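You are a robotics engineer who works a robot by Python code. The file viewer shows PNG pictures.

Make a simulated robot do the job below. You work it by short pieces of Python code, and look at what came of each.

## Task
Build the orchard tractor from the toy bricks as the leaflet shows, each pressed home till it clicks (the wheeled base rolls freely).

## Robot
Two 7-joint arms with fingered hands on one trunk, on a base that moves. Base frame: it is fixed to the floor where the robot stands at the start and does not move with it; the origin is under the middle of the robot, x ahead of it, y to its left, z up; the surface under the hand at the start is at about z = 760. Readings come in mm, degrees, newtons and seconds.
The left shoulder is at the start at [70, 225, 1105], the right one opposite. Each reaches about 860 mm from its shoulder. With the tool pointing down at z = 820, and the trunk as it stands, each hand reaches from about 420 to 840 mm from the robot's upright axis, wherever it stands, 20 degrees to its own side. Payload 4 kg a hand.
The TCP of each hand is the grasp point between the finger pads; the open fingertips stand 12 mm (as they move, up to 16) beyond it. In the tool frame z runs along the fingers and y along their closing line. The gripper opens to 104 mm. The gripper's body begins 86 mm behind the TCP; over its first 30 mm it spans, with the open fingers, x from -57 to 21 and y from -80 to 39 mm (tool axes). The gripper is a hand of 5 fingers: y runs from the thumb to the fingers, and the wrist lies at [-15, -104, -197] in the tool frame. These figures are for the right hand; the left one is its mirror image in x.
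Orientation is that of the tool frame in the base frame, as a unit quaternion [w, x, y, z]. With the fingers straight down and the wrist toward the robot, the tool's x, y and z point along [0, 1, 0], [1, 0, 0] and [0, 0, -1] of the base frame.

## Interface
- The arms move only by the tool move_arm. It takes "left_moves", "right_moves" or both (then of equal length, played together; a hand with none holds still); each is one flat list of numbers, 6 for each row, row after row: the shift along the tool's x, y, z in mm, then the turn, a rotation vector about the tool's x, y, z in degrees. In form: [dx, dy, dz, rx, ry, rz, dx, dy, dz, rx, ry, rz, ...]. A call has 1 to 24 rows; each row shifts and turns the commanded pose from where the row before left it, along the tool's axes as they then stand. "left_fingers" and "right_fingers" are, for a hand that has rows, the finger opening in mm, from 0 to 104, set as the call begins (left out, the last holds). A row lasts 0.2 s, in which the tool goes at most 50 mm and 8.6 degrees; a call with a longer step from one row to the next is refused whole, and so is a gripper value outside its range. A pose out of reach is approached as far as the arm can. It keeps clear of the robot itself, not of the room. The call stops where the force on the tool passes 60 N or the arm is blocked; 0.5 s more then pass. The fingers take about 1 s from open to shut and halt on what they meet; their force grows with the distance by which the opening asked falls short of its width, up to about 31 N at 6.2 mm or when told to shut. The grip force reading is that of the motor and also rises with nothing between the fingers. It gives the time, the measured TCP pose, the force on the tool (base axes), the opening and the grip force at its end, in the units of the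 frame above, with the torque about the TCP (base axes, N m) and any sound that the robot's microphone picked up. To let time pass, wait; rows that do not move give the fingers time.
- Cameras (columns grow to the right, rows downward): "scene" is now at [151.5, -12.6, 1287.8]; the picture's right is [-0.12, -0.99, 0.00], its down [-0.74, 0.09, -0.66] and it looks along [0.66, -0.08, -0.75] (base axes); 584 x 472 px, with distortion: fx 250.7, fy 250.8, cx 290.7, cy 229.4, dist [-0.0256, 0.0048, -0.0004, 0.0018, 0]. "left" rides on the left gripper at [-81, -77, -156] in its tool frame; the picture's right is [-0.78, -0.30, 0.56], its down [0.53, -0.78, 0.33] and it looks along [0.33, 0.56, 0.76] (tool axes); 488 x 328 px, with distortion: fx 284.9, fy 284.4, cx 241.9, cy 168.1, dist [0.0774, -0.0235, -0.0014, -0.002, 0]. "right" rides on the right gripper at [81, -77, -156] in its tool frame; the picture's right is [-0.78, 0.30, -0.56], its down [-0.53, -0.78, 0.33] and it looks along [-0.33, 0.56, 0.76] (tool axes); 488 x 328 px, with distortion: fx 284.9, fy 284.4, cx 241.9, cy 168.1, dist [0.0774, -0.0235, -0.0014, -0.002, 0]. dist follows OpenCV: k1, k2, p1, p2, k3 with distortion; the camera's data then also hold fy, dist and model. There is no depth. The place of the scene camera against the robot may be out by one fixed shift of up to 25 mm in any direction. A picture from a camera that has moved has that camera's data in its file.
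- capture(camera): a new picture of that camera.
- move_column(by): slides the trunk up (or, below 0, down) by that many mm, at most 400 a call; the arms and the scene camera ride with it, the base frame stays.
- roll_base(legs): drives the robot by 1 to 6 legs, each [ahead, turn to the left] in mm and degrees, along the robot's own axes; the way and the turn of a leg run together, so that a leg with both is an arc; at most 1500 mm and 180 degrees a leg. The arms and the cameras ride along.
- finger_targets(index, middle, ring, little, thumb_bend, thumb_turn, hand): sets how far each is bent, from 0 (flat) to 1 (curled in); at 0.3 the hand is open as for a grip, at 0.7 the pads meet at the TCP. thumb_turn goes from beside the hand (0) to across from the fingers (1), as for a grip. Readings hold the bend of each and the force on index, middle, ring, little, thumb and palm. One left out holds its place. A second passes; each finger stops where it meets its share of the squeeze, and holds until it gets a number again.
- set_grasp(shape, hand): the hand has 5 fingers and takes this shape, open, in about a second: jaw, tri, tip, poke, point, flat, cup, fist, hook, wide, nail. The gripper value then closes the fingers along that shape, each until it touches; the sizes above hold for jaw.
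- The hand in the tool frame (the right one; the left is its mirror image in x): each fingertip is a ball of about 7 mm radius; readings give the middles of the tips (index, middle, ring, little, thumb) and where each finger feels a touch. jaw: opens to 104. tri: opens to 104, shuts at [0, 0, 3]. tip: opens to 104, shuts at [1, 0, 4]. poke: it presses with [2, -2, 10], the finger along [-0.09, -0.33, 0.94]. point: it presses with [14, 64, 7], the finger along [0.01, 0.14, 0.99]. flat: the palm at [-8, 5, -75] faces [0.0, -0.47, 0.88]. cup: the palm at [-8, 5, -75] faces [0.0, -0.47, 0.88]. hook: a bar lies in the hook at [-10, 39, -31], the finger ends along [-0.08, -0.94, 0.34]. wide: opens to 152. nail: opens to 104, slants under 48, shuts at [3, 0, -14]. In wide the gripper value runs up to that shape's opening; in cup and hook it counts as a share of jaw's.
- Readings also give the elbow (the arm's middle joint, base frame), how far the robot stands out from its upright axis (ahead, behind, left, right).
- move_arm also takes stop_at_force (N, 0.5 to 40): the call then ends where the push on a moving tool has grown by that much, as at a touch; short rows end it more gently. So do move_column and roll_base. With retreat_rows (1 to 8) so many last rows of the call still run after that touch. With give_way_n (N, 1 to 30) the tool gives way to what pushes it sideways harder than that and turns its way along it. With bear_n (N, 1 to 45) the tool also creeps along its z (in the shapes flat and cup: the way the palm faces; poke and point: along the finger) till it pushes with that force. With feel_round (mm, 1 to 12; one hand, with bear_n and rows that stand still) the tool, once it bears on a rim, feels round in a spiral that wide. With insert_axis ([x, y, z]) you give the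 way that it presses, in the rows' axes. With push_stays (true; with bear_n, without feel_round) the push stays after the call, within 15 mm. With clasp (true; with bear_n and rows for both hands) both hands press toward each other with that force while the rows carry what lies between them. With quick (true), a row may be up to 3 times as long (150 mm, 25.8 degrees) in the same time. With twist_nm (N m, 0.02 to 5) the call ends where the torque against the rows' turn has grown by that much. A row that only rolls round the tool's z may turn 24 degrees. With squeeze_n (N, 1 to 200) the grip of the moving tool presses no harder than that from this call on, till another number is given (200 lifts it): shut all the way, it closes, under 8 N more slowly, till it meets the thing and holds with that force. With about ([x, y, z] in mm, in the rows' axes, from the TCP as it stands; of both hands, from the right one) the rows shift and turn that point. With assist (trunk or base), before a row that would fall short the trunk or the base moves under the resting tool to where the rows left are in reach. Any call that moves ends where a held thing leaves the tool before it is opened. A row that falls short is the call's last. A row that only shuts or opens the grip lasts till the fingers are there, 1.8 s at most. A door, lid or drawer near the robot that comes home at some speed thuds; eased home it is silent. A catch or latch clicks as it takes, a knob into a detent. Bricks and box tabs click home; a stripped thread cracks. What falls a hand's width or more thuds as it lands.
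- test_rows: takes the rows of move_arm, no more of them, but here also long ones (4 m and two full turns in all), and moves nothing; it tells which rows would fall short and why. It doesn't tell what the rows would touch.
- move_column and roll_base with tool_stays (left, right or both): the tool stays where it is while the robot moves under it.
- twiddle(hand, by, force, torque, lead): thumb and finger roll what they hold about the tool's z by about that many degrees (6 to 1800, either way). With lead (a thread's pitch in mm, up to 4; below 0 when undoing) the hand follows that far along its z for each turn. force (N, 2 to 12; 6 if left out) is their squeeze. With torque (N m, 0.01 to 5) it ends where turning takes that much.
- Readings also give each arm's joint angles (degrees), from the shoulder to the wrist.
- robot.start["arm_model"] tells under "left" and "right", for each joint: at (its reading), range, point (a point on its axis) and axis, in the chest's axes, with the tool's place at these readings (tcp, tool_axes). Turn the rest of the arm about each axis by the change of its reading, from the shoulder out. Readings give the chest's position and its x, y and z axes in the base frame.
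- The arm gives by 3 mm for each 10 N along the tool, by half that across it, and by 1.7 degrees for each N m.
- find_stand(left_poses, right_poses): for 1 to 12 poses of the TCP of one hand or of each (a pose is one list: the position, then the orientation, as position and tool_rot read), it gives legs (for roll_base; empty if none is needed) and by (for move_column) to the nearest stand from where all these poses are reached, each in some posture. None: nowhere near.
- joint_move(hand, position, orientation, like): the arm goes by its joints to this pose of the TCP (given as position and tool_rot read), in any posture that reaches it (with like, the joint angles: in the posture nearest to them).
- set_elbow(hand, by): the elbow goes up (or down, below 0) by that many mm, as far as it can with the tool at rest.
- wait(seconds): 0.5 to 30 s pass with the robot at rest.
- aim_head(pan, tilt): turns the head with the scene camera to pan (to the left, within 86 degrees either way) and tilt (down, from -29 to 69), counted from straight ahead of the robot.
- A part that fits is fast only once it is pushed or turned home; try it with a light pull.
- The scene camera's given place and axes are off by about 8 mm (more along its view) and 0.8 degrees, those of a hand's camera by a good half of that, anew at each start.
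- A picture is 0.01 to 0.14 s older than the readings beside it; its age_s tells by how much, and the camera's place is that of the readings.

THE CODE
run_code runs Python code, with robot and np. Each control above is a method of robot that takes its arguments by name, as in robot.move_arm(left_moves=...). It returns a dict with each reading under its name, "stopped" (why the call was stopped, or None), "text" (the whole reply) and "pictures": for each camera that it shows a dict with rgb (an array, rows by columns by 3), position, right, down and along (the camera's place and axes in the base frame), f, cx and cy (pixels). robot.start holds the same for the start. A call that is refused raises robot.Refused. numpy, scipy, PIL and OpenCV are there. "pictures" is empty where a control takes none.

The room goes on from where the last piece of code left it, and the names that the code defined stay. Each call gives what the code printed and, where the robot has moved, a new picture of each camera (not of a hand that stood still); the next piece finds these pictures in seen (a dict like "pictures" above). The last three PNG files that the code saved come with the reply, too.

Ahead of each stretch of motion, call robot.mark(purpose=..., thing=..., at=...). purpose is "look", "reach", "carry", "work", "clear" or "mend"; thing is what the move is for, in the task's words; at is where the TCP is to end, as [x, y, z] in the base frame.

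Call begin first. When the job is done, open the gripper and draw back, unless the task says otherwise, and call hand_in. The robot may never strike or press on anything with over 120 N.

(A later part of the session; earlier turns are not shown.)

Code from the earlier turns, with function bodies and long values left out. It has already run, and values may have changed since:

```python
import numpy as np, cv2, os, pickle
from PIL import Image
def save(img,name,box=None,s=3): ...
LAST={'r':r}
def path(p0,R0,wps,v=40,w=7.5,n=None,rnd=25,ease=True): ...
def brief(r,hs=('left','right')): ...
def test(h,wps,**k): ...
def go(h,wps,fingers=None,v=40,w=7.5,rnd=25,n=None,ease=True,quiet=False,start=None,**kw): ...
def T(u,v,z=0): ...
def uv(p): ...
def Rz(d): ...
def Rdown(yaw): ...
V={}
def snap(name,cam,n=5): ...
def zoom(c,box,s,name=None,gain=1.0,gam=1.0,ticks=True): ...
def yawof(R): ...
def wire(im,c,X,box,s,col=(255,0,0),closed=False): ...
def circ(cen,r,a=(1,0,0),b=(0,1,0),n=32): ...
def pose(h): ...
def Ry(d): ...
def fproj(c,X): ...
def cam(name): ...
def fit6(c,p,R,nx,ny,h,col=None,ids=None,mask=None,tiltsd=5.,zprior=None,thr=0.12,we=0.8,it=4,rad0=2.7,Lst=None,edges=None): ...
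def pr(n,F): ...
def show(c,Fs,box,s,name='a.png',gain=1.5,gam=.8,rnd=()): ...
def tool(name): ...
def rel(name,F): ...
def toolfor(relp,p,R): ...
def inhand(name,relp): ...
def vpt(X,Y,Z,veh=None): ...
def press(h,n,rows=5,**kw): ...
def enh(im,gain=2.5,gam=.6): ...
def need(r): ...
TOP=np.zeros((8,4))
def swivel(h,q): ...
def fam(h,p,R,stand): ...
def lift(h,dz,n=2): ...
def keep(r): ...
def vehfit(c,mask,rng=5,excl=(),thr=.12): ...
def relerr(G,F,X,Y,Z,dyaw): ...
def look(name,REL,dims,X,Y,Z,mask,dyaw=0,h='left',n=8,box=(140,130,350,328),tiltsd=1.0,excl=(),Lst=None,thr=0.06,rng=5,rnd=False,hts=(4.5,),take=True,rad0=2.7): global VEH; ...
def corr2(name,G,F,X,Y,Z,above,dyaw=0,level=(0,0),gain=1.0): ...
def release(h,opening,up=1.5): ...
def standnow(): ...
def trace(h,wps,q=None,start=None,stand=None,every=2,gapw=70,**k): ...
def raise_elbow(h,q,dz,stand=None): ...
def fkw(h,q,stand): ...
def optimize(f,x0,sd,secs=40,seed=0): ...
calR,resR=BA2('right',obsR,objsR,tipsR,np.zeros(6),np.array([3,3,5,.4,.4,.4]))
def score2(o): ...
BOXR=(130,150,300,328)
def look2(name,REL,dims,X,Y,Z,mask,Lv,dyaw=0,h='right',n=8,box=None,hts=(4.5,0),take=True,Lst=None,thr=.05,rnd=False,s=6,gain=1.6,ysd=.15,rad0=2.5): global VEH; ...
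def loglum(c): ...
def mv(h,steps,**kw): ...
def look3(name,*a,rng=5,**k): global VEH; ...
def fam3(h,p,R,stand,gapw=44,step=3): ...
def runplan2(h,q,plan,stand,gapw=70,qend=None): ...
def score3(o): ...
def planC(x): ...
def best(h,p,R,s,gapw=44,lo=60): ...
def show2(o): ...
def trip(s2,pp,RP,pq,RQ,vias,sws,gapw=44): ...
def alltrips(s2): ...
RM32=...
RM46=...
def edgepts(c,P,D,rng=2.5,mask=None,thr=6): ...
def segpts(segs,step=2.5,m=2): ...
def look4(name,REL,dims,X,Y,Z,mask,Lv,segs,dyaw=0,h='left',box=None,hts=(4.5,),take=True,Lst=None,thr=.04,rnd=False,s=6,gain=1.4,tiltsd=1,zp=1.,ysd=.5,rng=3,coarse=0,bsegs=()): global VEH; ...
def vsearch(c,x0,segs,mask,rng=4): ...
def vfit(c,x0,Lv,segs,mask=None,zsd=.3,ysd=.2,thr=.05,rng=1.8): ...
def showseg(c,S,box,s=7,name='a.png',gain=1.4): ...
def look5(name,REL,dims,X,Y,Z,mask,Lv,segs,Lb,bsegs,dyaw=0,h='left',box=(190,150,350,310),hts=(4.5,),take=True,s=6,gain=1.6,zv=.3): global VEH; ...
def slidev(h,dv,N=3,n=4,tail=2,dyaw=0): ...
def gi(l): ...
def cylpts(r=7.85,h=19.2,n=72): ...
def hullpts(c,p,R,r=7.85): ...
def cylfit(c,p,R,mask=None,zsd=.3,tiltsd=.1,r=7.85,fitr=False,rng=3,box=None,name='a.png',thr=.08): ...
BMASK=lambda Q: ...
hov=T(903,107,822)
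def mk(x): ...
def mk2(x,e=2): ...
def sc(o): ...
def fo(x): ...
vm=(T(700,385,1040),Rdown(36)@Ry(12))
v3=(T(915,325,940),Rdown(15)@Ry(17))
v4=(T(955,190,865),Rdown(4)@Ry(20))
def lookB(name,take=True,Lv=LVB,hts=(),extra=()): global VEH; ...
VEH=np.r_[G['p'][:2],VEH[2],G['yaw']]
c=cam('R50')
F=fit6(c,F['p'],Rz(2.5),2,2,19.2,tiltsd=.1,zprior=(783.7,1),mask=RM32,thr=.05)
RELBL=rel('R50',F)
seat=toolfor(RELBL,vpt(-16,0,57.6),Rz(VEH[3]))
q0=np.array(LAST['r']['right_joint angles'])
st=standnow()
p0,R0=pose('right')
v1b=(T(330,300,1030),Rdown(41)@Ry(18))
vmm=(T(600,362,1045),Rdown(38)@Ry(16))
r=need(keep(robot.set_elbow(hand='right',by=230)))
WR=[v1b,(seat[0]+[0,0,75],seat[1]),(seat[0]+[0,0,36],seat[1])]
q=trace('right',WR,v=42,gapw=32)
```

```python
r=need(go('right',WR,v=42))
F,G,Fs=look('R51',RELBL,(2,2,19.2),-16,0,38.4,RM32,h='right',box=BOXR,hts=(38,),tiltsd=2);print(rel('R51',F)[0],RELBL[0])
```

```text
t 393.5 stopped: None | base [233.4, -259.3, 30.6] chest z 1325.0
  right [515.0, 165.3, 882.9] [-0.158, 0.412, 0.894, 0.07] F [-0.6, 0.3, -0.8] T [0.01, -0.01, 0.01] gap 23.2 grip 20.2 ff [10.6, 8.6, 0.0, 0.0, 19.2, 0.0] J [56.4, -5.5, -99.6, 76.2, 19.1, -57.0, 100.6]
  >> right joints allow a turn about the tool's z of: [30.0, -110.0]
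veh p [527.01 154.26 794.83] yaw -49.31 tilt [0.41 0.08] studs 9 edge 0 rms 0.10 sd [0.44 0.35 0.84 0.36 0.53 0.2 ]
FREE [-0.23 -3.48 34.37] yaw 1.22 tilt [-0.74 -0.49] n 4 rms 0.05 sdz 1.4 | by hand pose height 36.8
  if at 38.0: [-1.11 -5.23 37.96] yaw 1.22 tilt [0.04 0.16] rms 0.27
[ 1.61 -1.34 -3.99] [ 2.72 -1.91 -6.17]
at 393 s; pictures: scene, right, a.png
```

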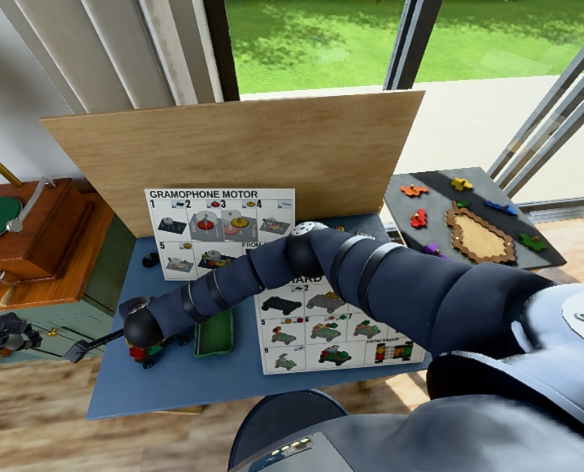

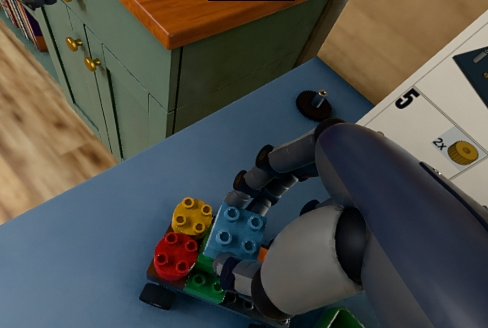

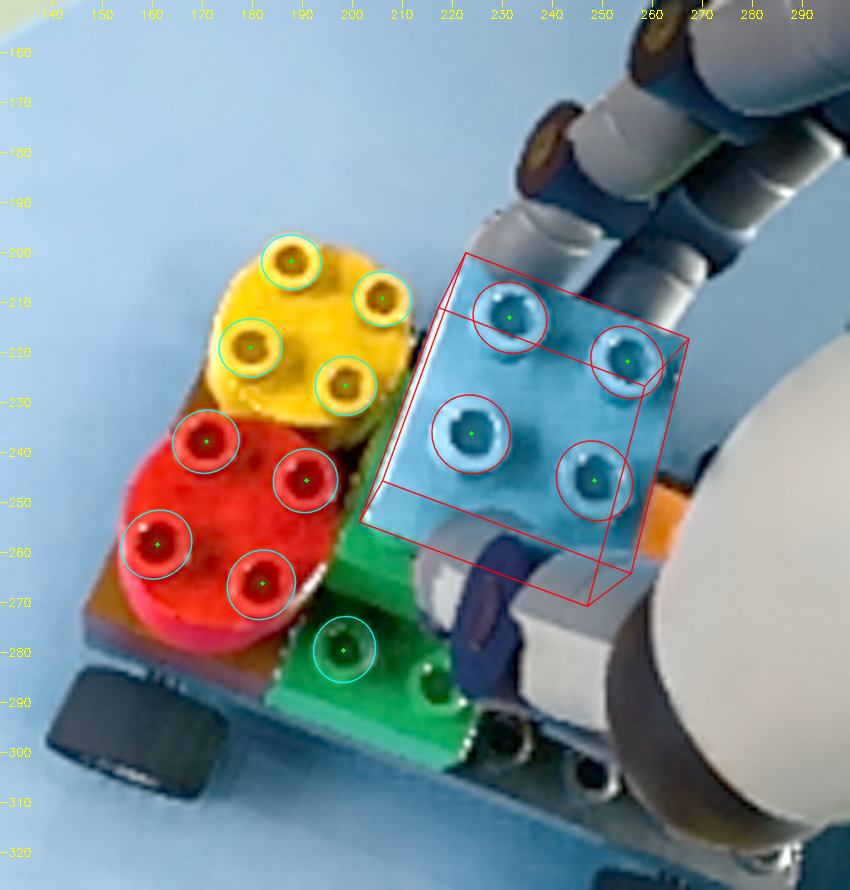

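```python
c=cam('R51');pm=(F['p'][2]+inhand('R51',RELBL)[0][2])/2
F=fit6(c,F['p'],F['R'],2,2,19.2,mask=RM32,tiltsd=1,thr=.06,rad0=2,zprior=(pm,.05),it=2);RELBL=rel('R51',F);print(RELBL[0],relerr(G,F,-16,0,38.4,0))
st_,tg=corr2('R51',G,F,-16,0,38.4,10);print(Rz(-VEH[3])@(tg[0]-st_[0]))
trace('right',[tg,(tg[0]-[0,0,14],tg[1])],gapw=32)
r=need(go('right',[tg],start=st_,n=3))
F,G,Fs=look('R52',RELBL,(2,2,19.2),-16,0,38.4,RM32,h='right',box=BOXR,hts=(9,7),tiltsd=1)
```

```text
[ 2.19 -1.84 -5.07] (array([-0.41, -4.09, 35.57]), np.float64(1.208658594757253), array([-0.73, -0.23]))
[  0.45   4.09 -25.57]
0 [142. 158. 874.] q [  55   -6 -100   74   18  -56  101] e 0 sw 72 elbow [ 555.  165. 1137.] (41, 151, 425)
2 [142. 161. 843.] q [  53   -7 -101   69   16  -52  102] e 0 sw 71 elbow [ 551.  152. 1125.] (30, 145, 414)
min gaps (arm, hand, motor) [ 30 145 414] max err 0.1
t 394.4 stopped: None | base [233.4, -259.3, 30.6] chest z 1325.3
  right [519.5, 169.2, 856.3] [-0.158, 0.421, 0.89, 0.07] F [0.3, -0.6, 0.5] T [0.02, -0.01, 0.04] gap 23.2 grip 20.1 ff [10.6, 8.5, 0.0, 0.0, 19.2, 0.1] J [48.8, -6.4, -93.4, 70.5, 13.4, -55.3, 95.1]
  >> right joints allow a turn about the tool's z of: [20.0, -100.0]
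veh p [527.39 154.67 794.81] yaw -49.30 tilt [0.58 0.08] studs 9 edge 0 rms 0.18 sd [0.55 0.38 0.78 0.36 0.66 0.2 ]
FREE [-0.42  1.42  8.57] yaw 0.12 tilt [-0.99 -0.42] n 4 rms 0.05 sdz 1.3 | by hand pose height 9.4
  if at 9.0: [-0.86  1.09  9.  ] yaw 0.27 tilt [-0.1  -0.06] rms 0.09
  if at 7.0: [-0.53  1.98  7.02] yaw 0.31 tilt [-0.13 -0.22] rms 0.17
at 394 s; pictures: scene, right, a.png
```

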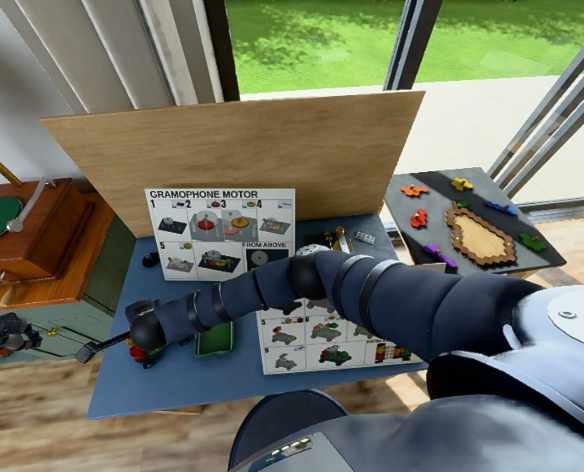

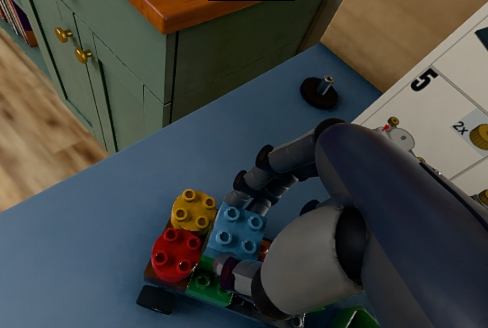

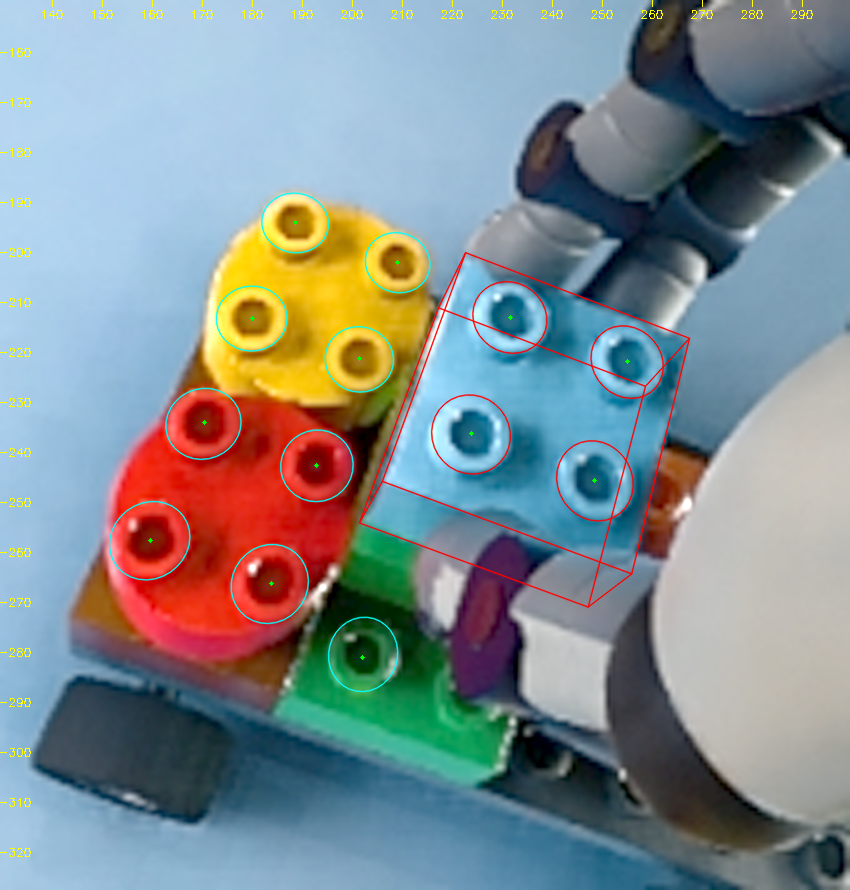

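```python
r=mv('right',[(.5,-.8,-1)])
r=need(press('right',3,rows=4))
F,G,Fs=look('R53',RELBL,(2,2,19.2),-16,0,38.4,RM32,h='right',box=BOXR,hts=(4.5,3.5,2.5),tiltsd=1)
```

```text
moved [ 0.35 -0.28 -1.55] F [0.0, 0.0, 0.2] thumb [0.0, -22.0, 2.7]
t 396.2 stopped: None | base [233.4, -259.3, 30.6] chest z 1325.3
  right [518.8, 167.9, 851.2] [-0.157, 0.421, 0.89, 0.071] F [0.5, 0.7, 2.6] T [0.02, 0.02, -0.02] gap 22.9 grip 19.8 ff [11.6, 8.4, 0.0, 0.1, 19.0, 0.1] J [48.2, -6.5, -93.5, 69.9, 12.8, -54.7, 95.4]
  >> right joints allow a turn about the tool's z of: [20.0, -100.0]
[[8.6, 17.7, 3.6], [-8.6, 18.5, 4.3], [-25.3, -5.0, -65.2], [-37.0, -6.2, -70.7], [0.0, -22.0, 2.7]] [[8.1, 14.3, 4.3], [-8.8, 14.4, 3.9], None, None, [-0.1, -18.5, 3.1]]
veh p [527.48 155.26 794.48] yaw -49.22 tilt [ 0.03 -0.  ] studs 8 edge 0 rms 0.06 sd [0.36 0.37 0.77 0.38 0.38 0.18]
FREE [0.01 0.86 4.24] yaw -0.94 tilt [-0.21  0.08] n 4 rms 0.06 sdz 1.3 | by hand pose height 5.0
  if at 4.5: [-0.14  0.79  4.5 ] yaw -0.89 tilt [0.05 0.  ] rms 0.05
  if at 3.5: [0.03 1.23 3.5 ] yaw -0.89 tilt [ 0.03 -0.08] rms 0.07
  if at 2.5: [0.2  1.66 2.5 ] yaw -0.87 tilt [-0.01 -0.15] rms 0.13
at 396 s; pictures: scene, right, a.png
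```

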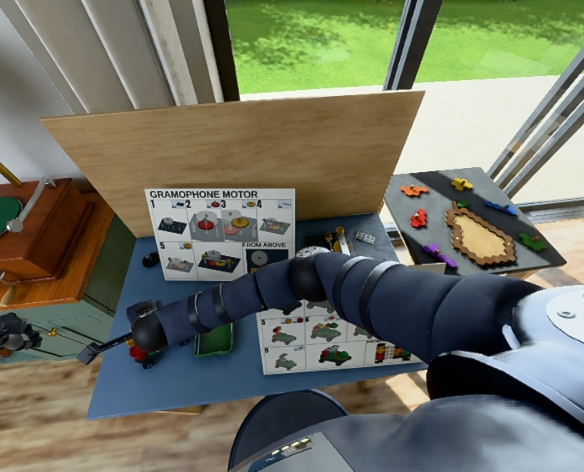

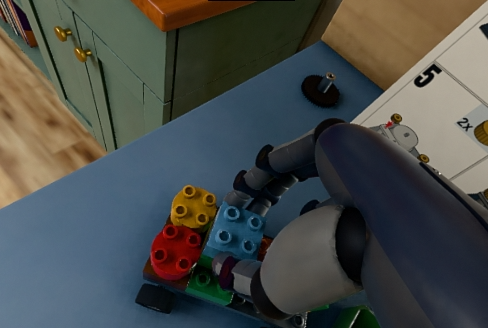

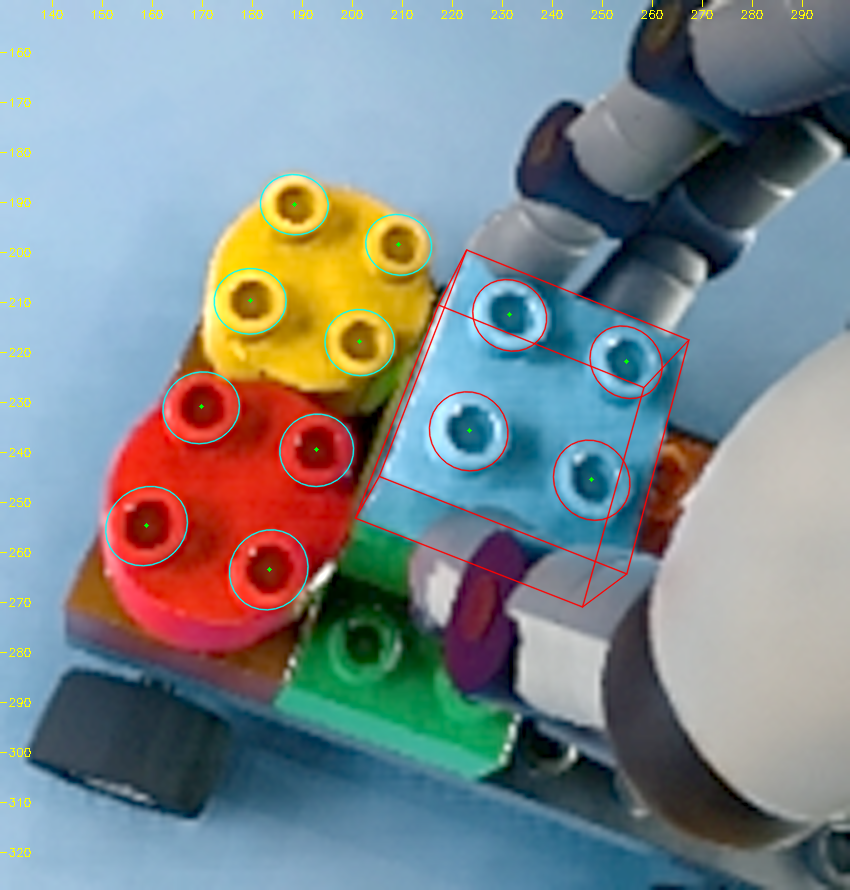

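```python
r=slidev('right',(0,-1.4),N=3,dyaw=0.7);print(r['right_position'])
F,G,Fs=look('R54',RELBL,(2,2,19.2),-16,0,38.4,RM32,h='right',box=BOXR,hts=(4.5,3.5,2.5),tiltsd=1)
```

```text
moved [ 0.25 -0.24 -0.4 ] F [1.4, 0.9, 2.6] T [0.0, 0.0, -0.03] thumb [0.0, -22.0, 2.7]
[519.5, 168.2, 850.9]
veh p [527.83 155.11 795.82] yaw -49.90 tilt [0.22 0.26] studs 9 edge 0 rms 0.19 sd [0.4  0.41 0.78 0.41 0.42 0.18]
FREE [0.01 0.41 1.94] yaw -0.01 tilt [-0.32 -0.52] n 4 rms 0.06 sdz 1.3 | by hand pose height 3.3
  if at 4.5: [-0.5  -0.9   4.49] yaw 0.01 tilt [0.05 0.1 ] rms 0.19
  if at 3.5: [-0.34 -0.46  3.5 ] yaw 0.06 tilt [0.02 0.03] rms 0.13
  if at 2.5: [-0.19 -0.01  2.5 ] yaw 0.04 tilt [-0.   -0.06] rms 0.08
at 398 s; pictures: scene, a.png
```

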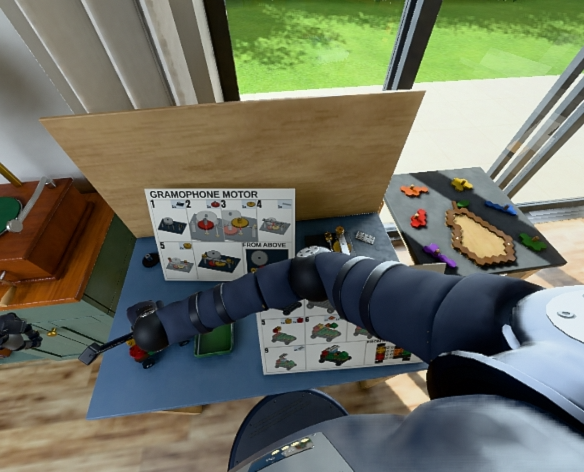

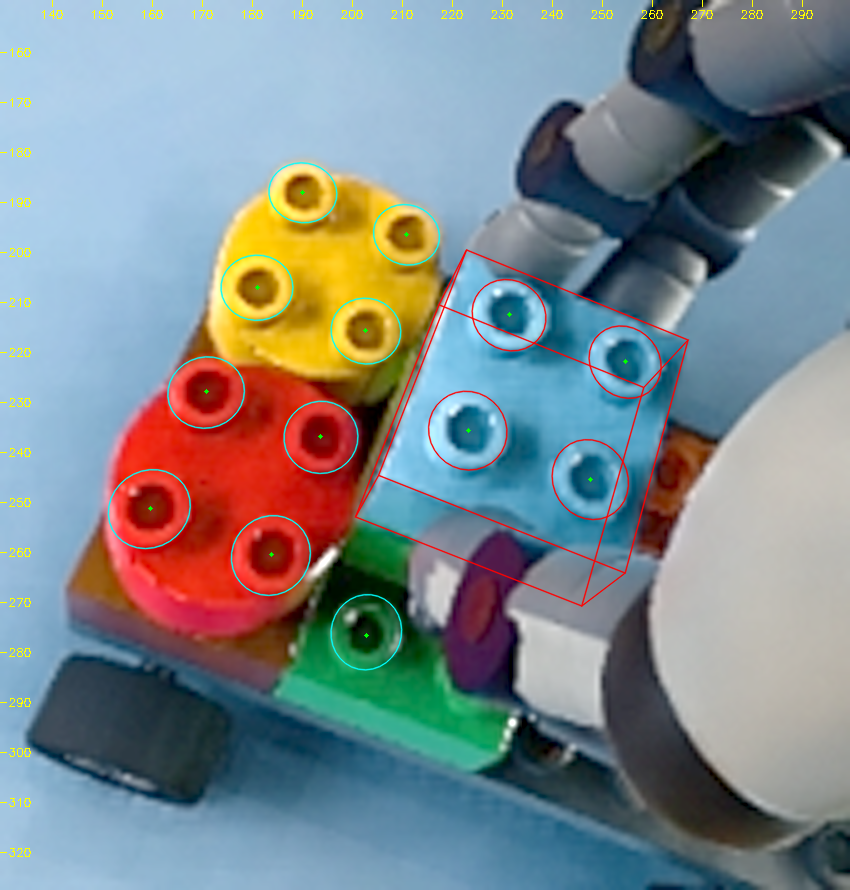

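```python
robot.mark(purpose='work',thing='blue 2x2 brick',at=[519.5,168.2,847.5])
r=need(press('right',18,rows=7))
F,G,Fs=look('R55',RELBL,(2,2,19.2),-16,0,38.4,RM32,h='right',box=BOXR,hts=(1,0),tiltsd=1)
```

```text
!!! 399.2 heard: click
t 399.2 stopped: None | base [233.4, -259.3, 30.6] chest z 1325.0
  right [517.7, 169.3, 846.8] [-0.161, 0.415, 0.892, 0.076] F [0.3, 0.9, 18.1] T [0.05, 0.05, 0.05] gap 23.4 grip 20.1 ff [12.8, 9.7, 0.0, 0.1, 21.4, 0.1] J [47.5, -6.8, -93.5, 68.3, 12.0, -52.6, 94.9]
  >> right joints allow a turn about the tool's z of: [20.0, -90.0]
  >> heard: click
[[8.4, 17.3, 4.3], [-8.6, 17.7, 3.0], [-25.3, -5.0, -65.2], [-37.0, -6.2, -70.7], [0.9, -22.0, 2.7]] [[7.5, 13.6, 3.6], [-9.1, 13.7, 3.3], None, None, [1.1, -18.4, 2.5]]
veh p [526.37 157.25 794.76] yaw -50.03 tilt [0.02 0.01] studs 5 edge 0 rms 0.03 sd [0.38 0.44 0.92 0.39 0.39 0.21]
FREE [-0.06  0.06 -0.23] yaw -0.11 tilt [ 0.15 -0.38] n 4 rms 0.05 sdz 1.2 | by hand pose height -0.7
  if at 1.0: [-0.18 -0.63  1.  ] yaw -0.14 tilt [0.04 0.04] rms 0.10
  if at 0.0: [-0.04 -0.18 -0.  ] yaw -0.14 tilt [ 0.03 -0.05] rms 0.06
at 399 s; pictures: scene, right, a.png
```

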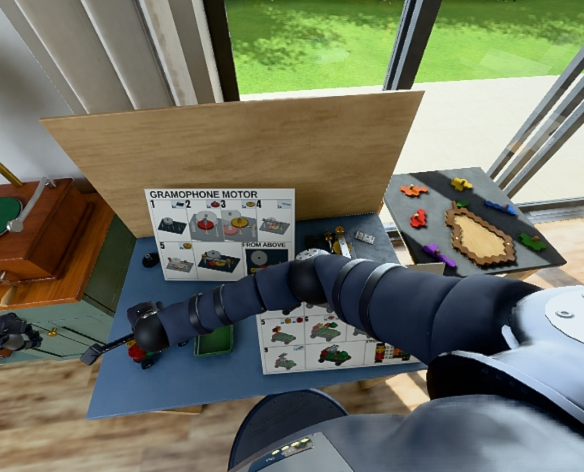

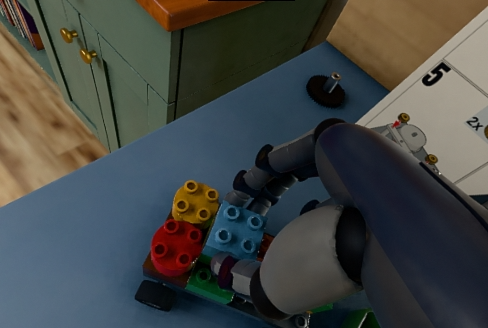

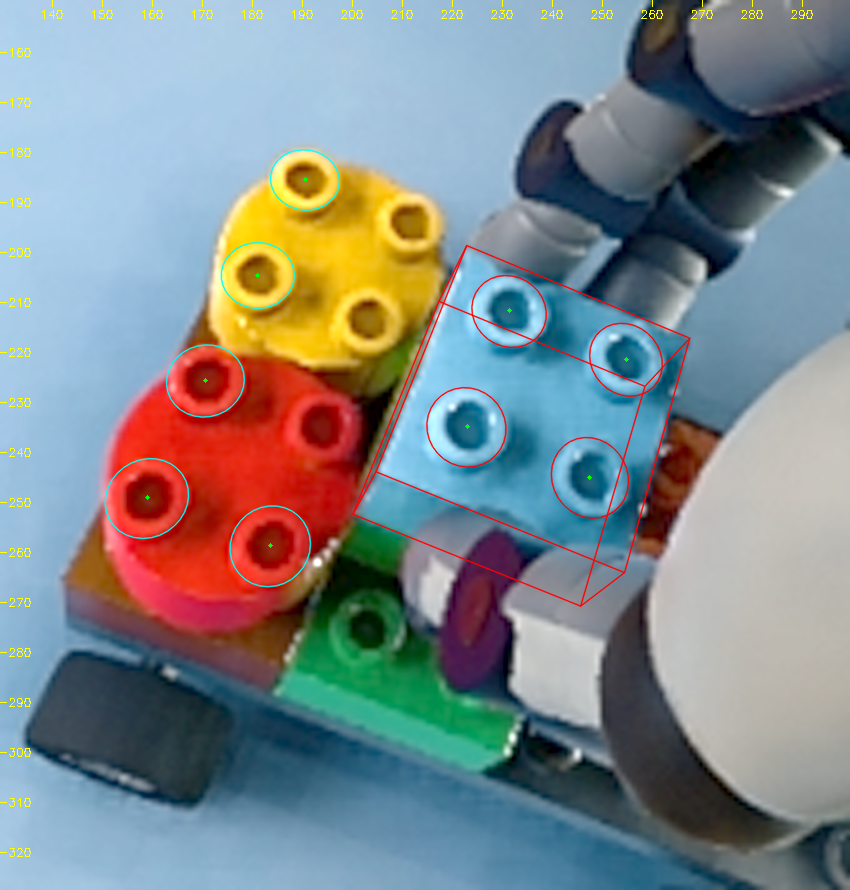

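```python
robot.mark(purpose='clear',thing='blue 2x2 brick',at=[518,168,893])
r=need(release('right',44));r=lift('right',44);brief(r,('right',))
TOP[2:4,1:3]=57.6
snap('R56','right',n=8);c=cam('R56');G=vehfit(c,RM46);pr('veh',G);VEH=np.r_[G['p'][:2],VEH[2],G['yaw']]
box=np.array(BOXR);im=zoom(c,box,5,gain=2,gam=.6)
for l in G['L']:wire(im,c,G['p']+circ(l,4.8)@G['R'].T,box,5,(0,255,255))
Image.fromarray(im).save('a.png');print(resR['wf'])
Wp=np.array([931.9,-437.1,770.9])
for k in V:
    if V[k][1]!='right':continue
    c=cam(k);d=Wp-np.array(c['position']);z=d@np.array(c['along']);u=fproj(c,Wp)
    if z>0 and 5<u[0]<483 and 5<u[1]<323 and z/np.linalg.norm(d)>.6:print(k,u.round(),round(np.linalg.norm(d)))
```

```text
t 400.3 stopped: None | base [233.4, -259.3, 30.6] chest z 1324.7
  right [518.1, 167.9, 847.6] [-0.158, 0.417, 0.892, 0.072] F [1.1, 1.3, 1.6] T [0.0, 0.01, 0.01] gap 23.2 grip 20.3 ff [12.3, 8.8, 0.0, 0.0, 19.7, 0.0] J [47.6, -6.5, -93.3, 69.3, 12.4, -53.9, 94.5]
  >> right joints allow a turn about the tool's z of: [20.0, -100.0]
[[8.4, 17.3, 4.3], [-9.5, 17.8, 4.4], [-25.3, -5.0, -65.2], [-37.0, -6.2, -70.7], [-0.2, -22.7, 2.6]] [[7.6, 14.1, 3.6], [-8.3, 14.0, 3.9], None, None, [-0.3, -18.2, 2.8]]
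t 402.0 stopped: None | base [233.4, -259.3, 30.6] chest z 1324.8
  right [517.2, 167.5, 847.7] [-0.159, 0.417, 0.892, 0.072] F [0.5, -0.3, 0.4] T [0.01, 0.01, -0.01] gap 43.8 grip 0.1 ff [0.1, 0.0, 0.1, 0.0, 0.0, 0.0] J [47.6, -6.4, -93.2, 69.6, 12.4, -54.1, 94.6]
  >> right joints allow a turn about the tool's z of: [20.0, -100.0]
t 402.8 stopped: None | base [233.4, -259.3, 30.6] chest z 1324.7
  right [517.4, 167.7, 893.2] [-0.159, 0.417, 0.892, 0.072] F [0.2, 0.0, -0.7] T [-0.02, 0.02, 0.01] gap 43.8 grip 0.1 ff [0.0, 0.0, 0.0, 0.0, 0.0, 0.1] J [50.3, -4.9, -90.4, 76.9, 15.3, -60.5, 92.5]
  >> right joints allow a turn about the tool's z of: [30.0, -110.0]
veh p [526.94 155.48 795.34] yaw -49.89 tilt [-0.01 -0.02] studs 13 edge 0 rms 0.17 sd [0.24 0.26 0.58 0.25 0.25 0.15]
[ 931.93 -437.13  770.43   67.4 ]
R0 [303. 109.] 721
R1 [238. 146.] 626
R2 [238. 185.] 673
R3 [282. 111.] 858
R4 [161. 265.] 529
R5 [161. 265.] 529
R22 [322. 225.] 293
R23 [362. 204.] 260
R24 [359. 205.] 263
at 403 s; pictures: scene, right, a.png
```

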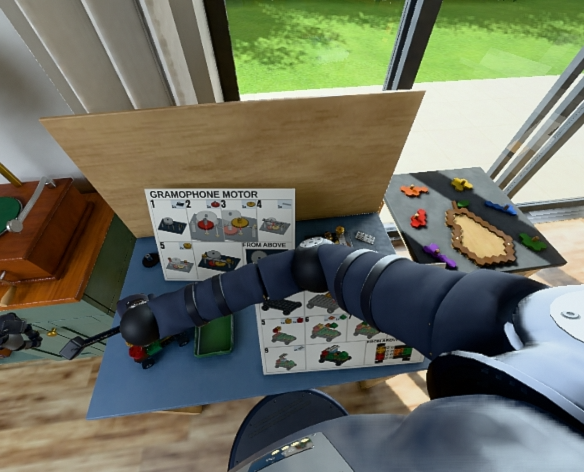

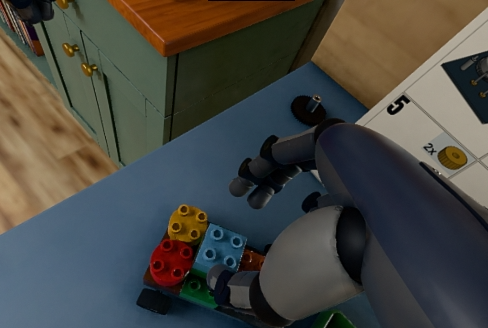

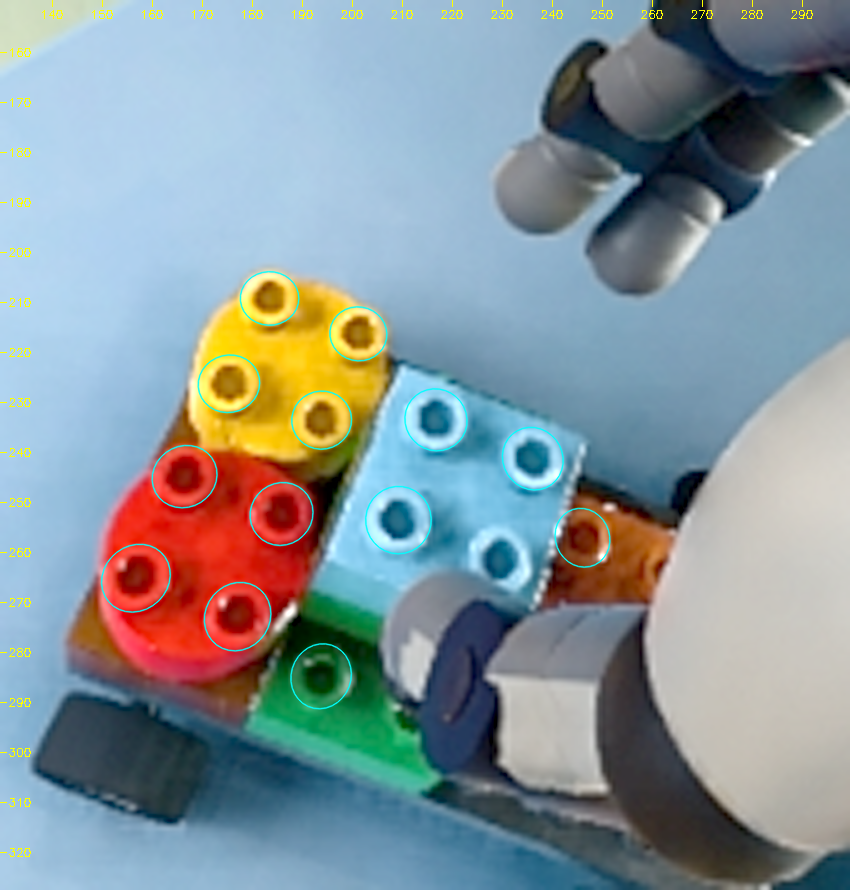

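```python
st=standnow();q0=np.array(LAST['r']['right_joint angles'])
RW=Rdown(-22.6);pw=np.array([931.9,-437.1,754.])-RW@np.array([2,-1.5,0]);RQ=Rdown(VEH[3]+180);pq=vpt(-16,0,64-16.5)
for nm,p_,R_ in (('pick',pw,RW),('hover',pw+[0,0,60],RW),('place',pq,RQ)):
    print(nm,uv(p_).round())
    for sw,g,q in fam('right',p_,R_,st)[::2]:print('  ',sw,g,q.round().astype(int),uv(fkw('right',q,st)[2][3]).round())
print([(k,V[k][2]['right_joint angles'],round(yawof(tool(k)[1]))) for k in ('R7','R13','R14','R22','R25','R30','R34')])
```

```text
pick [826. 429. 754.]
   -129 (66, 60, 38) [  71    5  144   65   -6  -15 -107] [ 631.  230. 1204.]
   -120 (57, 60, 38) [ 68   1 136  65 -16 -16 -88] [ 614.  219. 1189.]
   -109 (44, 60, 38) [ 64  -3 127  65 -26 -18 -69] [ 599.  205. 1169.]
   -96 (25, 60, 38) [ 58  -6 116  65 -33 -21 -50] [ 586.  185. 1144.]
   -81 (-2, 60, 38) [ 51  -9 102  65 -36 -26 -33] [ 581.  158. 1114.]
   -65 (-31, 60, 38) [ 42  -9  87  65 -36 -31 -18] [ 587.  128. 1082.]
   -48 (-53, 60, 38) [ 33  -8  71  65 -33 -37  -4] [ 606.   97. 1053.]
   -30 (-49, 60, 38) [ 25  -3  55  65 -28 -42   9] [ 638.   69. 1030.]
   -11 (-48, 60, 38) [ 18   3  39  65 -23 -46  23] [ 681.   47. 1017.]
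   6 (-52, 60, 38) [ 13  12  23  65 -16 -50  36] [ 731.   35. 1015.]
   25 (-54, 60, 38) [ 10  21   8  65  -8 -52  49] [ 781.   34. 1026.]
   44 (-54, 60, 38) [ 10  31  -8  65  -1 -53  62] [ 825.   44. 1048.]
   62 (-49, 60, 38) [ 13  40 -25  65   7 -52  74] [ 858.   62. 1076.]
   77 (-26, 60, 38) [ 19  46 -43  65  13 -51  85] [ 878.   86. 1106.]
   92 (-4, 60, 38) [ 28  51 -61  65  18 -49  95] [ 887.  110. 1135.]
   104 (17, 60, 38) [ 38  53 -80  65  23 -46 104] [ 887.  133. 1160.]
   116 (34, 60, 38) [ 49  53 -99  65  27 -43 113] [ 880.  155. 1183.]
   129 (50, 60, 38) [  59   51 -118   65   30  -40  122] [ 866.  178. 1204.]
   143 (63, 60, 38) [  68   47 -136   65   33  -36  133] [ 843.  201. 1224.]
hover [826. 429. 814.]
   -135 (95, 60, 50) [  83    4  146   78   -9  -18 -111] [ 624.  246. 1266.]
   -125 (90, 60, 50) [ 79   0 138  78 -20 -20 -92] [ 601.  236. 1247.]
   -114 (80, 60, 50) [ 74  -5 129  78 -28 -23 -73] [ 579.  222. 1222.]
   -100 (64, 60, 50) [ 67 -10 118  78 -34 -27 -55] [ 561.  200. 1188.]
   -85 (37, 60, 50) [ 58 -13 104  78 -37 -33 -39] [ 552.  172. 1149.]
   -69 (3, 60, 50) [ 48 -14  89  78 -36 -39 -25] [ 556.  140. 1109.]
   -52 (-27, 60, 50) [ 38 -12  73  78 -33 -45 -12] [ 576.  107. 1071.]
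   -35 (-49, 60, 50) [ 28  -8  58  78 -28 -51   1] [ 610.   75. 1040.]
   -17 (-49, 60, 50) [ 20  -1  43  78 -22 -56  14] [ 657.   49. 1019.]
   0 (-48, 60, 50) [ 13   8  29  78 -15 -60  28] [ 714.   31. 1012.]
   19 (-51, 60, 50) [  9  19  15  78  -8 -62  41] [ 773.   25. 1021.]
   38 (-48, 60, 50) [  7  30   1  78   0 -63  55] [ 828.   30. 1044.]
   56 (-27, 60, 50) [  9  41 -14  78   8 -62  67] [ 872.   47. 1078.]
   72 (-4, 60, 50) [ 14  50 -31  78  15 -60  79] [ 900.   69. 1115.]
   85 (19, 60, 50) [ 23  56 -49  78  20 -58  89] [ 914.   93. 1149.]
   97 (38, 60, 50) [ 34  60 -67  78  24 -55  97] [ 918.  114. 1179.]
   107 (54, 60, 50) [ 46  61 -86  78  27 -52 104] [ 915.  135. 1205.]
   117 (67, 60, 50) [  59   61 -105   78   30  -49  112] [ 907.  155. 1228.]
   127 (78, 60, 50) [  71   58 -123   78   33  -45  120] [ 893.  176. 1252.]
   140 (88, 60, 50) [  80   53 -141   78   35  -41  130] [ 869.  199. 1275.]
place [141. 159. 843.]
   11 (41, 166, 411) [ 38 -23 -41  40  44 -64 -66] [ 494.   71. 1099.]
   29 (32, 166, 411) [ 43 -19 -56  40  59 -59 -61] [ 504.   96. 1108.]
   48 (31, 166, 411) [ 49 -16 -72  40  74 -53 -58] [ 509.  120. 1124.]
   66 (38, 166, 411) [ 55 -15 -88  40  90 -47 -57] [ 508.  139. 1145.]
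   83 (50, 166, 411) [  61  -16 -102   40  107  -41  -58] [ 502.  151. 1168.]
   99 (64, 166, 411) [  66  -17 -116   40  125  -36  -62] [ 492.  157. 1190.]
   113 (77, 166, 411) [  70  -20 -128   40  144  -32  -69] [ 480.  157. 1209.]
   126 (87, 166, 411) [  73  -23 -139   40  163  -30  -77] [ 468.  153. 1225.]
[('R7', [46.4, 60.2, -80.0, 63.1, 140.3, -27.9, -119.5], 109), ('R13', [54.5, -14.3, -94.7, 63.4, 18.8, -80.4, 87.1], 41), ('R14', [49.8, -14.9, -93.2, 57.9, 13.7, -75.4, 85.5], 42), ('R22', [24.9, 65.5, -67.8, 59.2, 146.7, -41.7, -88.9], 68), ('R25', [39.8, -3.5, -85.6, 69.3, 5.6, -58.2, 83.5], 40), ('R30', [54.3, 50.5, -77.0, 49.9, 133.3, -47.9, -125.2], 115), ('R34', [48.4, -12.1, -92.9, 53.7, 46.3, -27.6, -29.9], 129)]
at 403 s; pictures: none, as the robot has not moved
```

```python
for dzc in (0,-30,-60):
    s2=st[:3]+(st[3]+dzc,)
    print(dzc,[(sw,g[0],int(q[1]),int(q[2])) for sw,g,q in fam('right',pq,RQ,s2)[::2]])
for dzc in (0,40,70):
    s2=st[:3]+(st[3]+dzc,)
    print('pick',dzc,[(sw,g[0],int(q[1]),int(q[3])) for sw,g,q in fam('right',pw,RW,s2) if sw>80][::2])
w1=(T(330,300,1035),Rdown(35)@Ry(10));w2=(T(720,400,1060),Rdown(10));w3=(pw+[0,0,150],RW)
q=trace('right',[w1,w2,w3,(pw+[0,0,55],RW)],v=46,gapw=104);q=trace('right',[(pw,RW)],q=q,gapw=50)
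print('back');q=trace('right',[w3,w2,(T(330,300,1030),Rdown(100)),(pq+[0,0,70],RQ),(pq,RQ)],q=q,v=46,gapw=34)
```

```text
0 [(11, 41, -23, -40), (29, 32, -18, -56), (48, 31, -16, -72), (66, 38, -15, -87), (83, 50, -15, -102), (99, 64, -17, -115), (113, 77, -19, -127), (126, 87, -22, -138)]
-30 [(12, 27, -21, -41), (30, 12, -16, -56), (49, 10, -13, -72), (67, 21, -12, -87), (84, 39, -13, -101), (100, 57, -14, -114), (114, 72, -17, -126), (126, 84, -20, -136)]
-60 [(13, 15, -20, -42), (31, -3, -15, -57), (50, -8, -12, -71), (68, 7, -10, -86), (85, 29, -11, -100), (101, 50, -13, -113), (115, 68, -15, -124), (127, 81, -19, -134)]
pick 0 [(85, -15, 49, 65), (98, 7, 52, 65), (110, 26, 53, 65), (123, 43, 52, 65), (136, 57, 49, 65), (150, 69, 43, 65)]
pick 40 [(84, -3, 43, 54), (99, 16, 46, 54), (113, 32, 47, 54), (127, 47, 45, 54), (142, 59, 42, 54)]
pick 70 [(84, 6, 38, 43), (100, 21, 40, 43), (116, 35, 41, 43), (131, 47, 39, 43), (148, 56, 36, 43)]
0 [156. 171. 904.] q [ 52  -2 -90  81  17 -63  92] e 0 sw 62 elbow [ 578.  163. 1121.] (41, 145, 423)
2 [217. 216. 950.] q [ 57   8 -87  93  23 -70  89] e 0 sw 66 elbow [ 630.  199. 1146.] (63, 118, 388)
4 [277. 261. 995.] q [ 62  18 -84 102  30 -74  84] e 0 sw 71 elbow [ 681.  223. 1178.] (104, 108, 356)
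6 [ 343.  303. 1035.] q [ 67  28 -80 108  36 -77  80] e 0 sw 74 elbow [ 735.  233. 1209.] (140, 77, 333)
8 [ 428.  325. 1041.] q [ 66  41 -79 116  38 -78  80] e 0 sw 77 elbow [ 805.  219. 1224.] (151, 67, 283)
10 [ 513.  347. 1047.] q [ 66  53 -77 120  41 -76  78] e 0 sw 81 elbow [ 869.  191. 1243.] (166, 41, 248)
12 [ 598.  369. 1052.] q [ 66  65 -76 120  43 -72  74] e 0 sw 86 elbow [ 921.  154. 1265.] (182, 29, 237)
14 [ 683.  391. 1058.] q [ 66  75 -76 118  47 -68  69] e 0 sw 90 elbow [ 957.  114. 1287.] (194, 77, 222)
16 [ 748.  408. 1019.] q [ 62  78 -78 111  42 -64  76] e 0 sw 94 elbow [ 967.  100. 1287.] (171, 60, 186)
18 [794. 420. 951.] q [ 55  74 -81 101  35 -62  90] e 0 sw 99 elbow [ 958.  109. 1266.] (128, 50, 135)
20 [826. 429. 875.] q [ 50  68 -83  88  31 -58 100] e 0 sw 103 elbow [ 937.  123. 1234.] (87, 46, 73)
22 [826. 429. 809.] q [ 45  61 -85  77  27 -52 104] e 0 sw 106 elbow [ 913.  133. 1200.] (50, 46, 39)
min gaps (arm, hand, motor) [41 27 39] max err 0.3
0 [826. 429. 795.] q [ 44  59 -85  74  26 -50 105] e 0 sw 106 elbow [ 907.  135. 1192.] (43, 64, 52)
2 [826. 429. 754.] q [ 41  53 -85  65  24 -45 107] e 0 sw 108 elbow [ 886.  139. 1167.] (22, 64, 41)
min gaps (arm, hand, motor) [22 64 41] max err 0.2
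back
0 [826. 429. 777.] q [ 43  57 -85  71  25 -48 106] e 0 sw 107 elbow [ 898.  137. 1181.] (33, 67, 46)
2 [826. 429. 868.] q [ 49  67 -83  87  31 -58 100] e 0 sw 104 elbow [ 935.  125. 1230.] (82, 67, 82)
4 [797. 421. 947.] q [ 55  74 -81 101  35 -62  90] e 0 sw 99 elbow [ 957.  109. 1265.] (126, 74, 128)
6 [ 748.  408. 1018.] q [ 62  78 -78 111  42 -64  76] e 0 sw 94 elbow [ 967.  100. 1287.] (171, 87, 183)
8 [ 694.  393. 1058.] q [ 66  77 -76 117  48 -64  63] e 0 sw 90 elbow [ 963.  107. 1291.] (196, 102, 223)
10 [ 629.  377. 1053.] q [ 66  72 -77 118  49 -61  55] e 0 sw 89 elbow [ 945.  129. 1280.] (189, 65, 232)
12 [ 565.  360. 1048.] q [ 67  65 -78 118  52 -58  45] e 0 sw 86 elbow [ 918.  157. 1267.] (183, 54, 234)
14 [ 501.  344. 1043.] q [ 69  56 -80 114  57 -56  34] e 0 sw 84 elbow [ 882.  185. 1256.] (177, 75, 243)
16 [ 437.  327. 1038.] q [ 70  47 -81 109  64 -53  20] e 0 sw 83 elbow [ 836.  212. 1248.] (174, 92, 266)
18 [ 372.  311. 1033.] q [ 72  37 -83 100  73 -52   4] e 0 sw 81 elbow [ 780.  233. 1242.] (172, 108, 301)
20 [ 307.  283. 1015.] q [ 71  25 -84  91  79 -52 -10] e 0 sw 79 elbow [ 716.  242. 1229.] (160, 115, 339)
22 [241. 234. 975.] q [ 68  13 -87  82  81 -50 -19] e 0 sw 77 elbow [ 648.  232. 1204.] (117, 123, 380)
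24 [176. 185. 934.] q [ 64  -1 -88  67  85 -50 -33] e 0 sw 73 elbow [ 572.  202. 1182.] (83, 153, 430)
26 [141. 159. 866.] q [ 57 -13 -88  46  89 -48 -52] e 0 sw 67 elbow [ 517.  152. 1153.] (47, 169, 423)
27 [141. 159. 843.] q [ 55 -15 -87  40  90 -47 -57] e 0 sw 65 elbow [ 509.  139. 1145.] (37, 166, 411)
min gaps (arm, hand, motor) [33 54 46] max err 0.3
at 403 s; pictures: none, as the robot has not moved
```

```python
def mk3(x): return [(T(*x[0:3]),Rdown(x[3])@Ry(x[4])),(T(*x[5:8]),Rdown(x[8])@Ry(x[9])),(pw+[x[10],x[11],x[12]],Rdown(x[13])),(pw+[0,0,55],RW),(pw,RW)]
def fo(x):
    o=runplan2('right',q0,mk3(x),st,46);return 1.5*min(o[0],38)+min(o[1],45)+2*min(o[2],5)-3*min(o[3],10)-1.0*o[5]-max(o[6]-14,0)
xb=optimize(fo,[330,300,1035,35,10, 720,400,1060,10,0, 0,0,150,-22.6],np.array([30,20,30,15,8,30,20,30,15,8,10,10,25,8.]),secs=45)
print(xb.round());q=trace('right',mk3(xb),v=46,gapw=46)
```

```text
tries 290 best 85.88000835855077
[ 362.  281. 1042.   77.    5.  732.  365. 1062.    0.  -15.   14.    9.  222.  -29.]
0 [158. 169. 904.] q [ 52  -1 -90  81  18 -61  89] e 0 sw 63 elbow [ 582.  167. 1123.] (40, 140, 421)
2 [225. 206. 949.] q [ 61  12 -91  95  30 -58  76] e 0 sw 73 elbow [ 649.  214. 1165.] (66, 101, 386)
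4 [292. 242. 994.] q [ 70  25 -92 104  45 -53  58] e 0 sw 82 elbow [ 715.  239. 1219.] (110, 95, 351)
6 [ 360.  279. 1038.] q [ 79  36 -93 108  63 -49  34] e 0 sw 88 elbow [ 776.  241. 1271.] (166, 78, 315)
8 [ 427.  296. 1046.] q [ 80  45 -93 116  56 -57  47] e 0 sw 89 elbow [ 824.  225. 1281.] (176, 78, 281)
10 [ 495.  311. 1049.] q [ 81  53 -93 121  50 -65  58] e 0 sw 90 elbow [ 863.  205. 1289.] (181, 92, 255)
12 [ 562.  327. 1053.] q [ 81  60 -93 125  47 -73  65] e 0 sw 91 elbow [ 895.  183. 1295.] (185, 80, 241)
14 [ 630.  342. 1057.] q [ 82  66 -94 125  45 -80  71] e 0 sw 92 elbow [ 920.  161. 1301.] (189, 85, 234)
16 [ 697.  357. 1060.] q [ 82  70 -94 123  43 -86  76] e 0 sw 93 elbow [ 939.  141. 1305.] (193, 132, 226)
18 [ 751.  382. 1044.] q [ 80  73 -94 116  42 -85  82] e 0 sw 95 elbow [ 949.  129. 1303.] (188, 107, 209)
20 [ 790.  418. 1005.] q [ 75  73 -95 105  41 -77  92] e 0 sw 98 elbow [ 949.  127. 1294.] (162, 74, 179)
22 [821. 443. 953.] q [ 70  71 -96  94  41 -67 100] e 0 sw 103 elbow [ 941.  134. 1279.] (136, 52, 136)
24 [824. 434. 865.] q [  61   65 -100   85   34  -56  107] e 0 sw 110 elbow [ 924.  145. 1247.] (94, 60, 75)
26 [826. 429. 776.] q [  53   56 -102   70   28  -46  113] e 0 sw 117 elbow [ 891.  156. 1201.] (47, 65, 44)
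27 [826. 429. 754.] q [  51   53 -102   65   27  -43  114] e 0 sw 118 elbow [ 879.  159. 1186.] (37, 65, 41)
min gaps (arm, hand, motor) [37 52 41] max err 0.2
at 403 s; pictures: none, as the robot has not moved
```

```python
xc=[350,285,1042,52,8, 732,368,1062,3,-10, 8,6,210,-24]
WR=mk3(xc)[:4];q=trace('right',WR,v=47,gapw=46,every=4);trace('right',[(pw,RW)],q=q,gapw=46)
n_=len(path(*pose('right'),WR,47));print(n_)
t=test('right',WR+[(pw,RW)])
```

```text
0 [158. 170. 904.] q [ 52  -2 -90  81  17 -62  91] e 0 sw 62 elbow [ 581.  165. 1122.] (41, 143, 422)
4 [ 292.  250. 1000.] q [ 65  23 -86 106  36 -66  74] e 0 sw 75 elbow [ 705.  231. 1196.] (113, 103, 356)
8 [ 453.  307. 1047.] q [ 72  46 -84 120  44 -74  71] e 0 sw 83 elbow [ 830.  216. 1250.] (172, 82, 274)
12 [ 632.  346. 1057.] q [ 72  67 -83 125  43 -81  75] e 0 sw 89 elbow [ 928.  150. 1283.] (188, 86, 234)
16 [ 773.  400. 1017.] q [ 68  76 -85 111  40 -75  84] e 0 sw 95 elbow [ 961.  110. 1290.] (171, 91, 187)
20 [824. 433. 878.] q [ 55  67 -90  87  33 -58 102] e 0 sw 106 elbow [ 934.  132. 1242.] (94, 61, 85)
22 [826. 429. 809.] q [ 50  61 -92  77  28 -51 107] e 0 sw 110 elbow [ 911.  141. 1209.] (55, 65, 56)
min gaps (arm, hand, motor) [41 58 56] max err 0.3
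0 [826. 429. 795.] q [ 49  59 -92  74  27 -49 108] e 0 sw 110 elbow [ 905.  143. 1201.] (49, 65, 52)
2 [826. 429. 754.] q [ 45  54 -92  65  25 -44 110] e 0 sw 112 elbow [ 883.  147. 1175.] (29, 65, 41)
min gaps (arm, hand, motor) [29 65 41] max err 0.2
23
every row is in reach
right fingertips at the last pose, as now bent (base frame): [[962.0, -441.0, 748.0], [955.0, -458.0, 748.0], [916.0, -459.0, 808.0], [910.0, -468.0, 814.0], [904.0, -427.0, 749.0]]
at 403 s; pictures: scene
```

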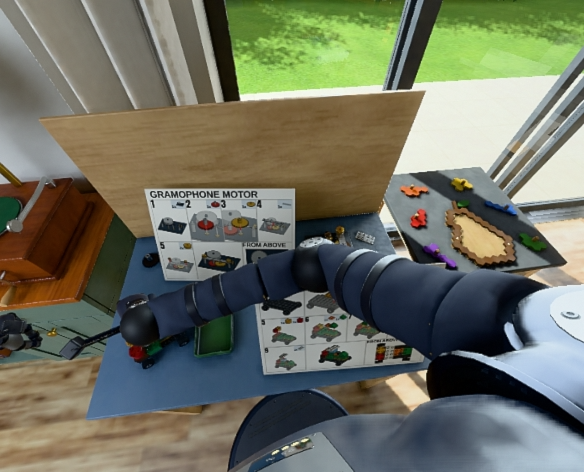

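```python
robot.mark(purpose='reach',thing='white 2x4 plate',at=[float(k) for k in pw])
r=need(keep(robot.set_grasp(shape='nail',hand='right')))
WR[-1]=(pw+[0,0,36],RW)
r=need(go('right',WR,v=47,fingers=44));print(r['right_fingertips'],uv(np.array(r['right_elbow'])))
trace('right',[(pw,RW)],gapw=46)
snap('R57','right',n=8);save(enh(cam('R57')['rgb'],1.2,.85),'a.png',s=2.5)
```

```text
t 408.8 stopped: None | base [233.4, -259.3, 30.6] chest z 1325.0
  right [929.3, -440.1, 791.1] [-0.001, 0.833, 0.553, 0.0] F [-0.3, 0.8, 0.3] T [-0.01, 0.01, -0.05] gap 43.0 grip 0.1 ff [0.0, 0.0, 0.1, 0.0, 0.1, 0.1] J [48.2, 58.6, -92.3, 74.0, 26.6, -48.8, 109.0]
  >> right joints allow a turn about the tool's z of: [80.0, -110.0]
[[1.2, 27.9, -14.1], [-8.7, -4.1, -47.2], [-24.1, -7.3, -56.2], [-36.0, -9.4, -62.1], [0.5, -29.7, -13.9]] [ 900.95  143.99 1199.6 ]
0 [826. 429. 754.] q [ 46  53 -93  65  25 -44 110] e 0 sw 112 elbow [ 883.  148. 1176.] (29, 65, 41)
min gaps (arm, hand, motor) [29 65 41] max err 0.0
at 409 s; pictures: scene, right, a.png
```

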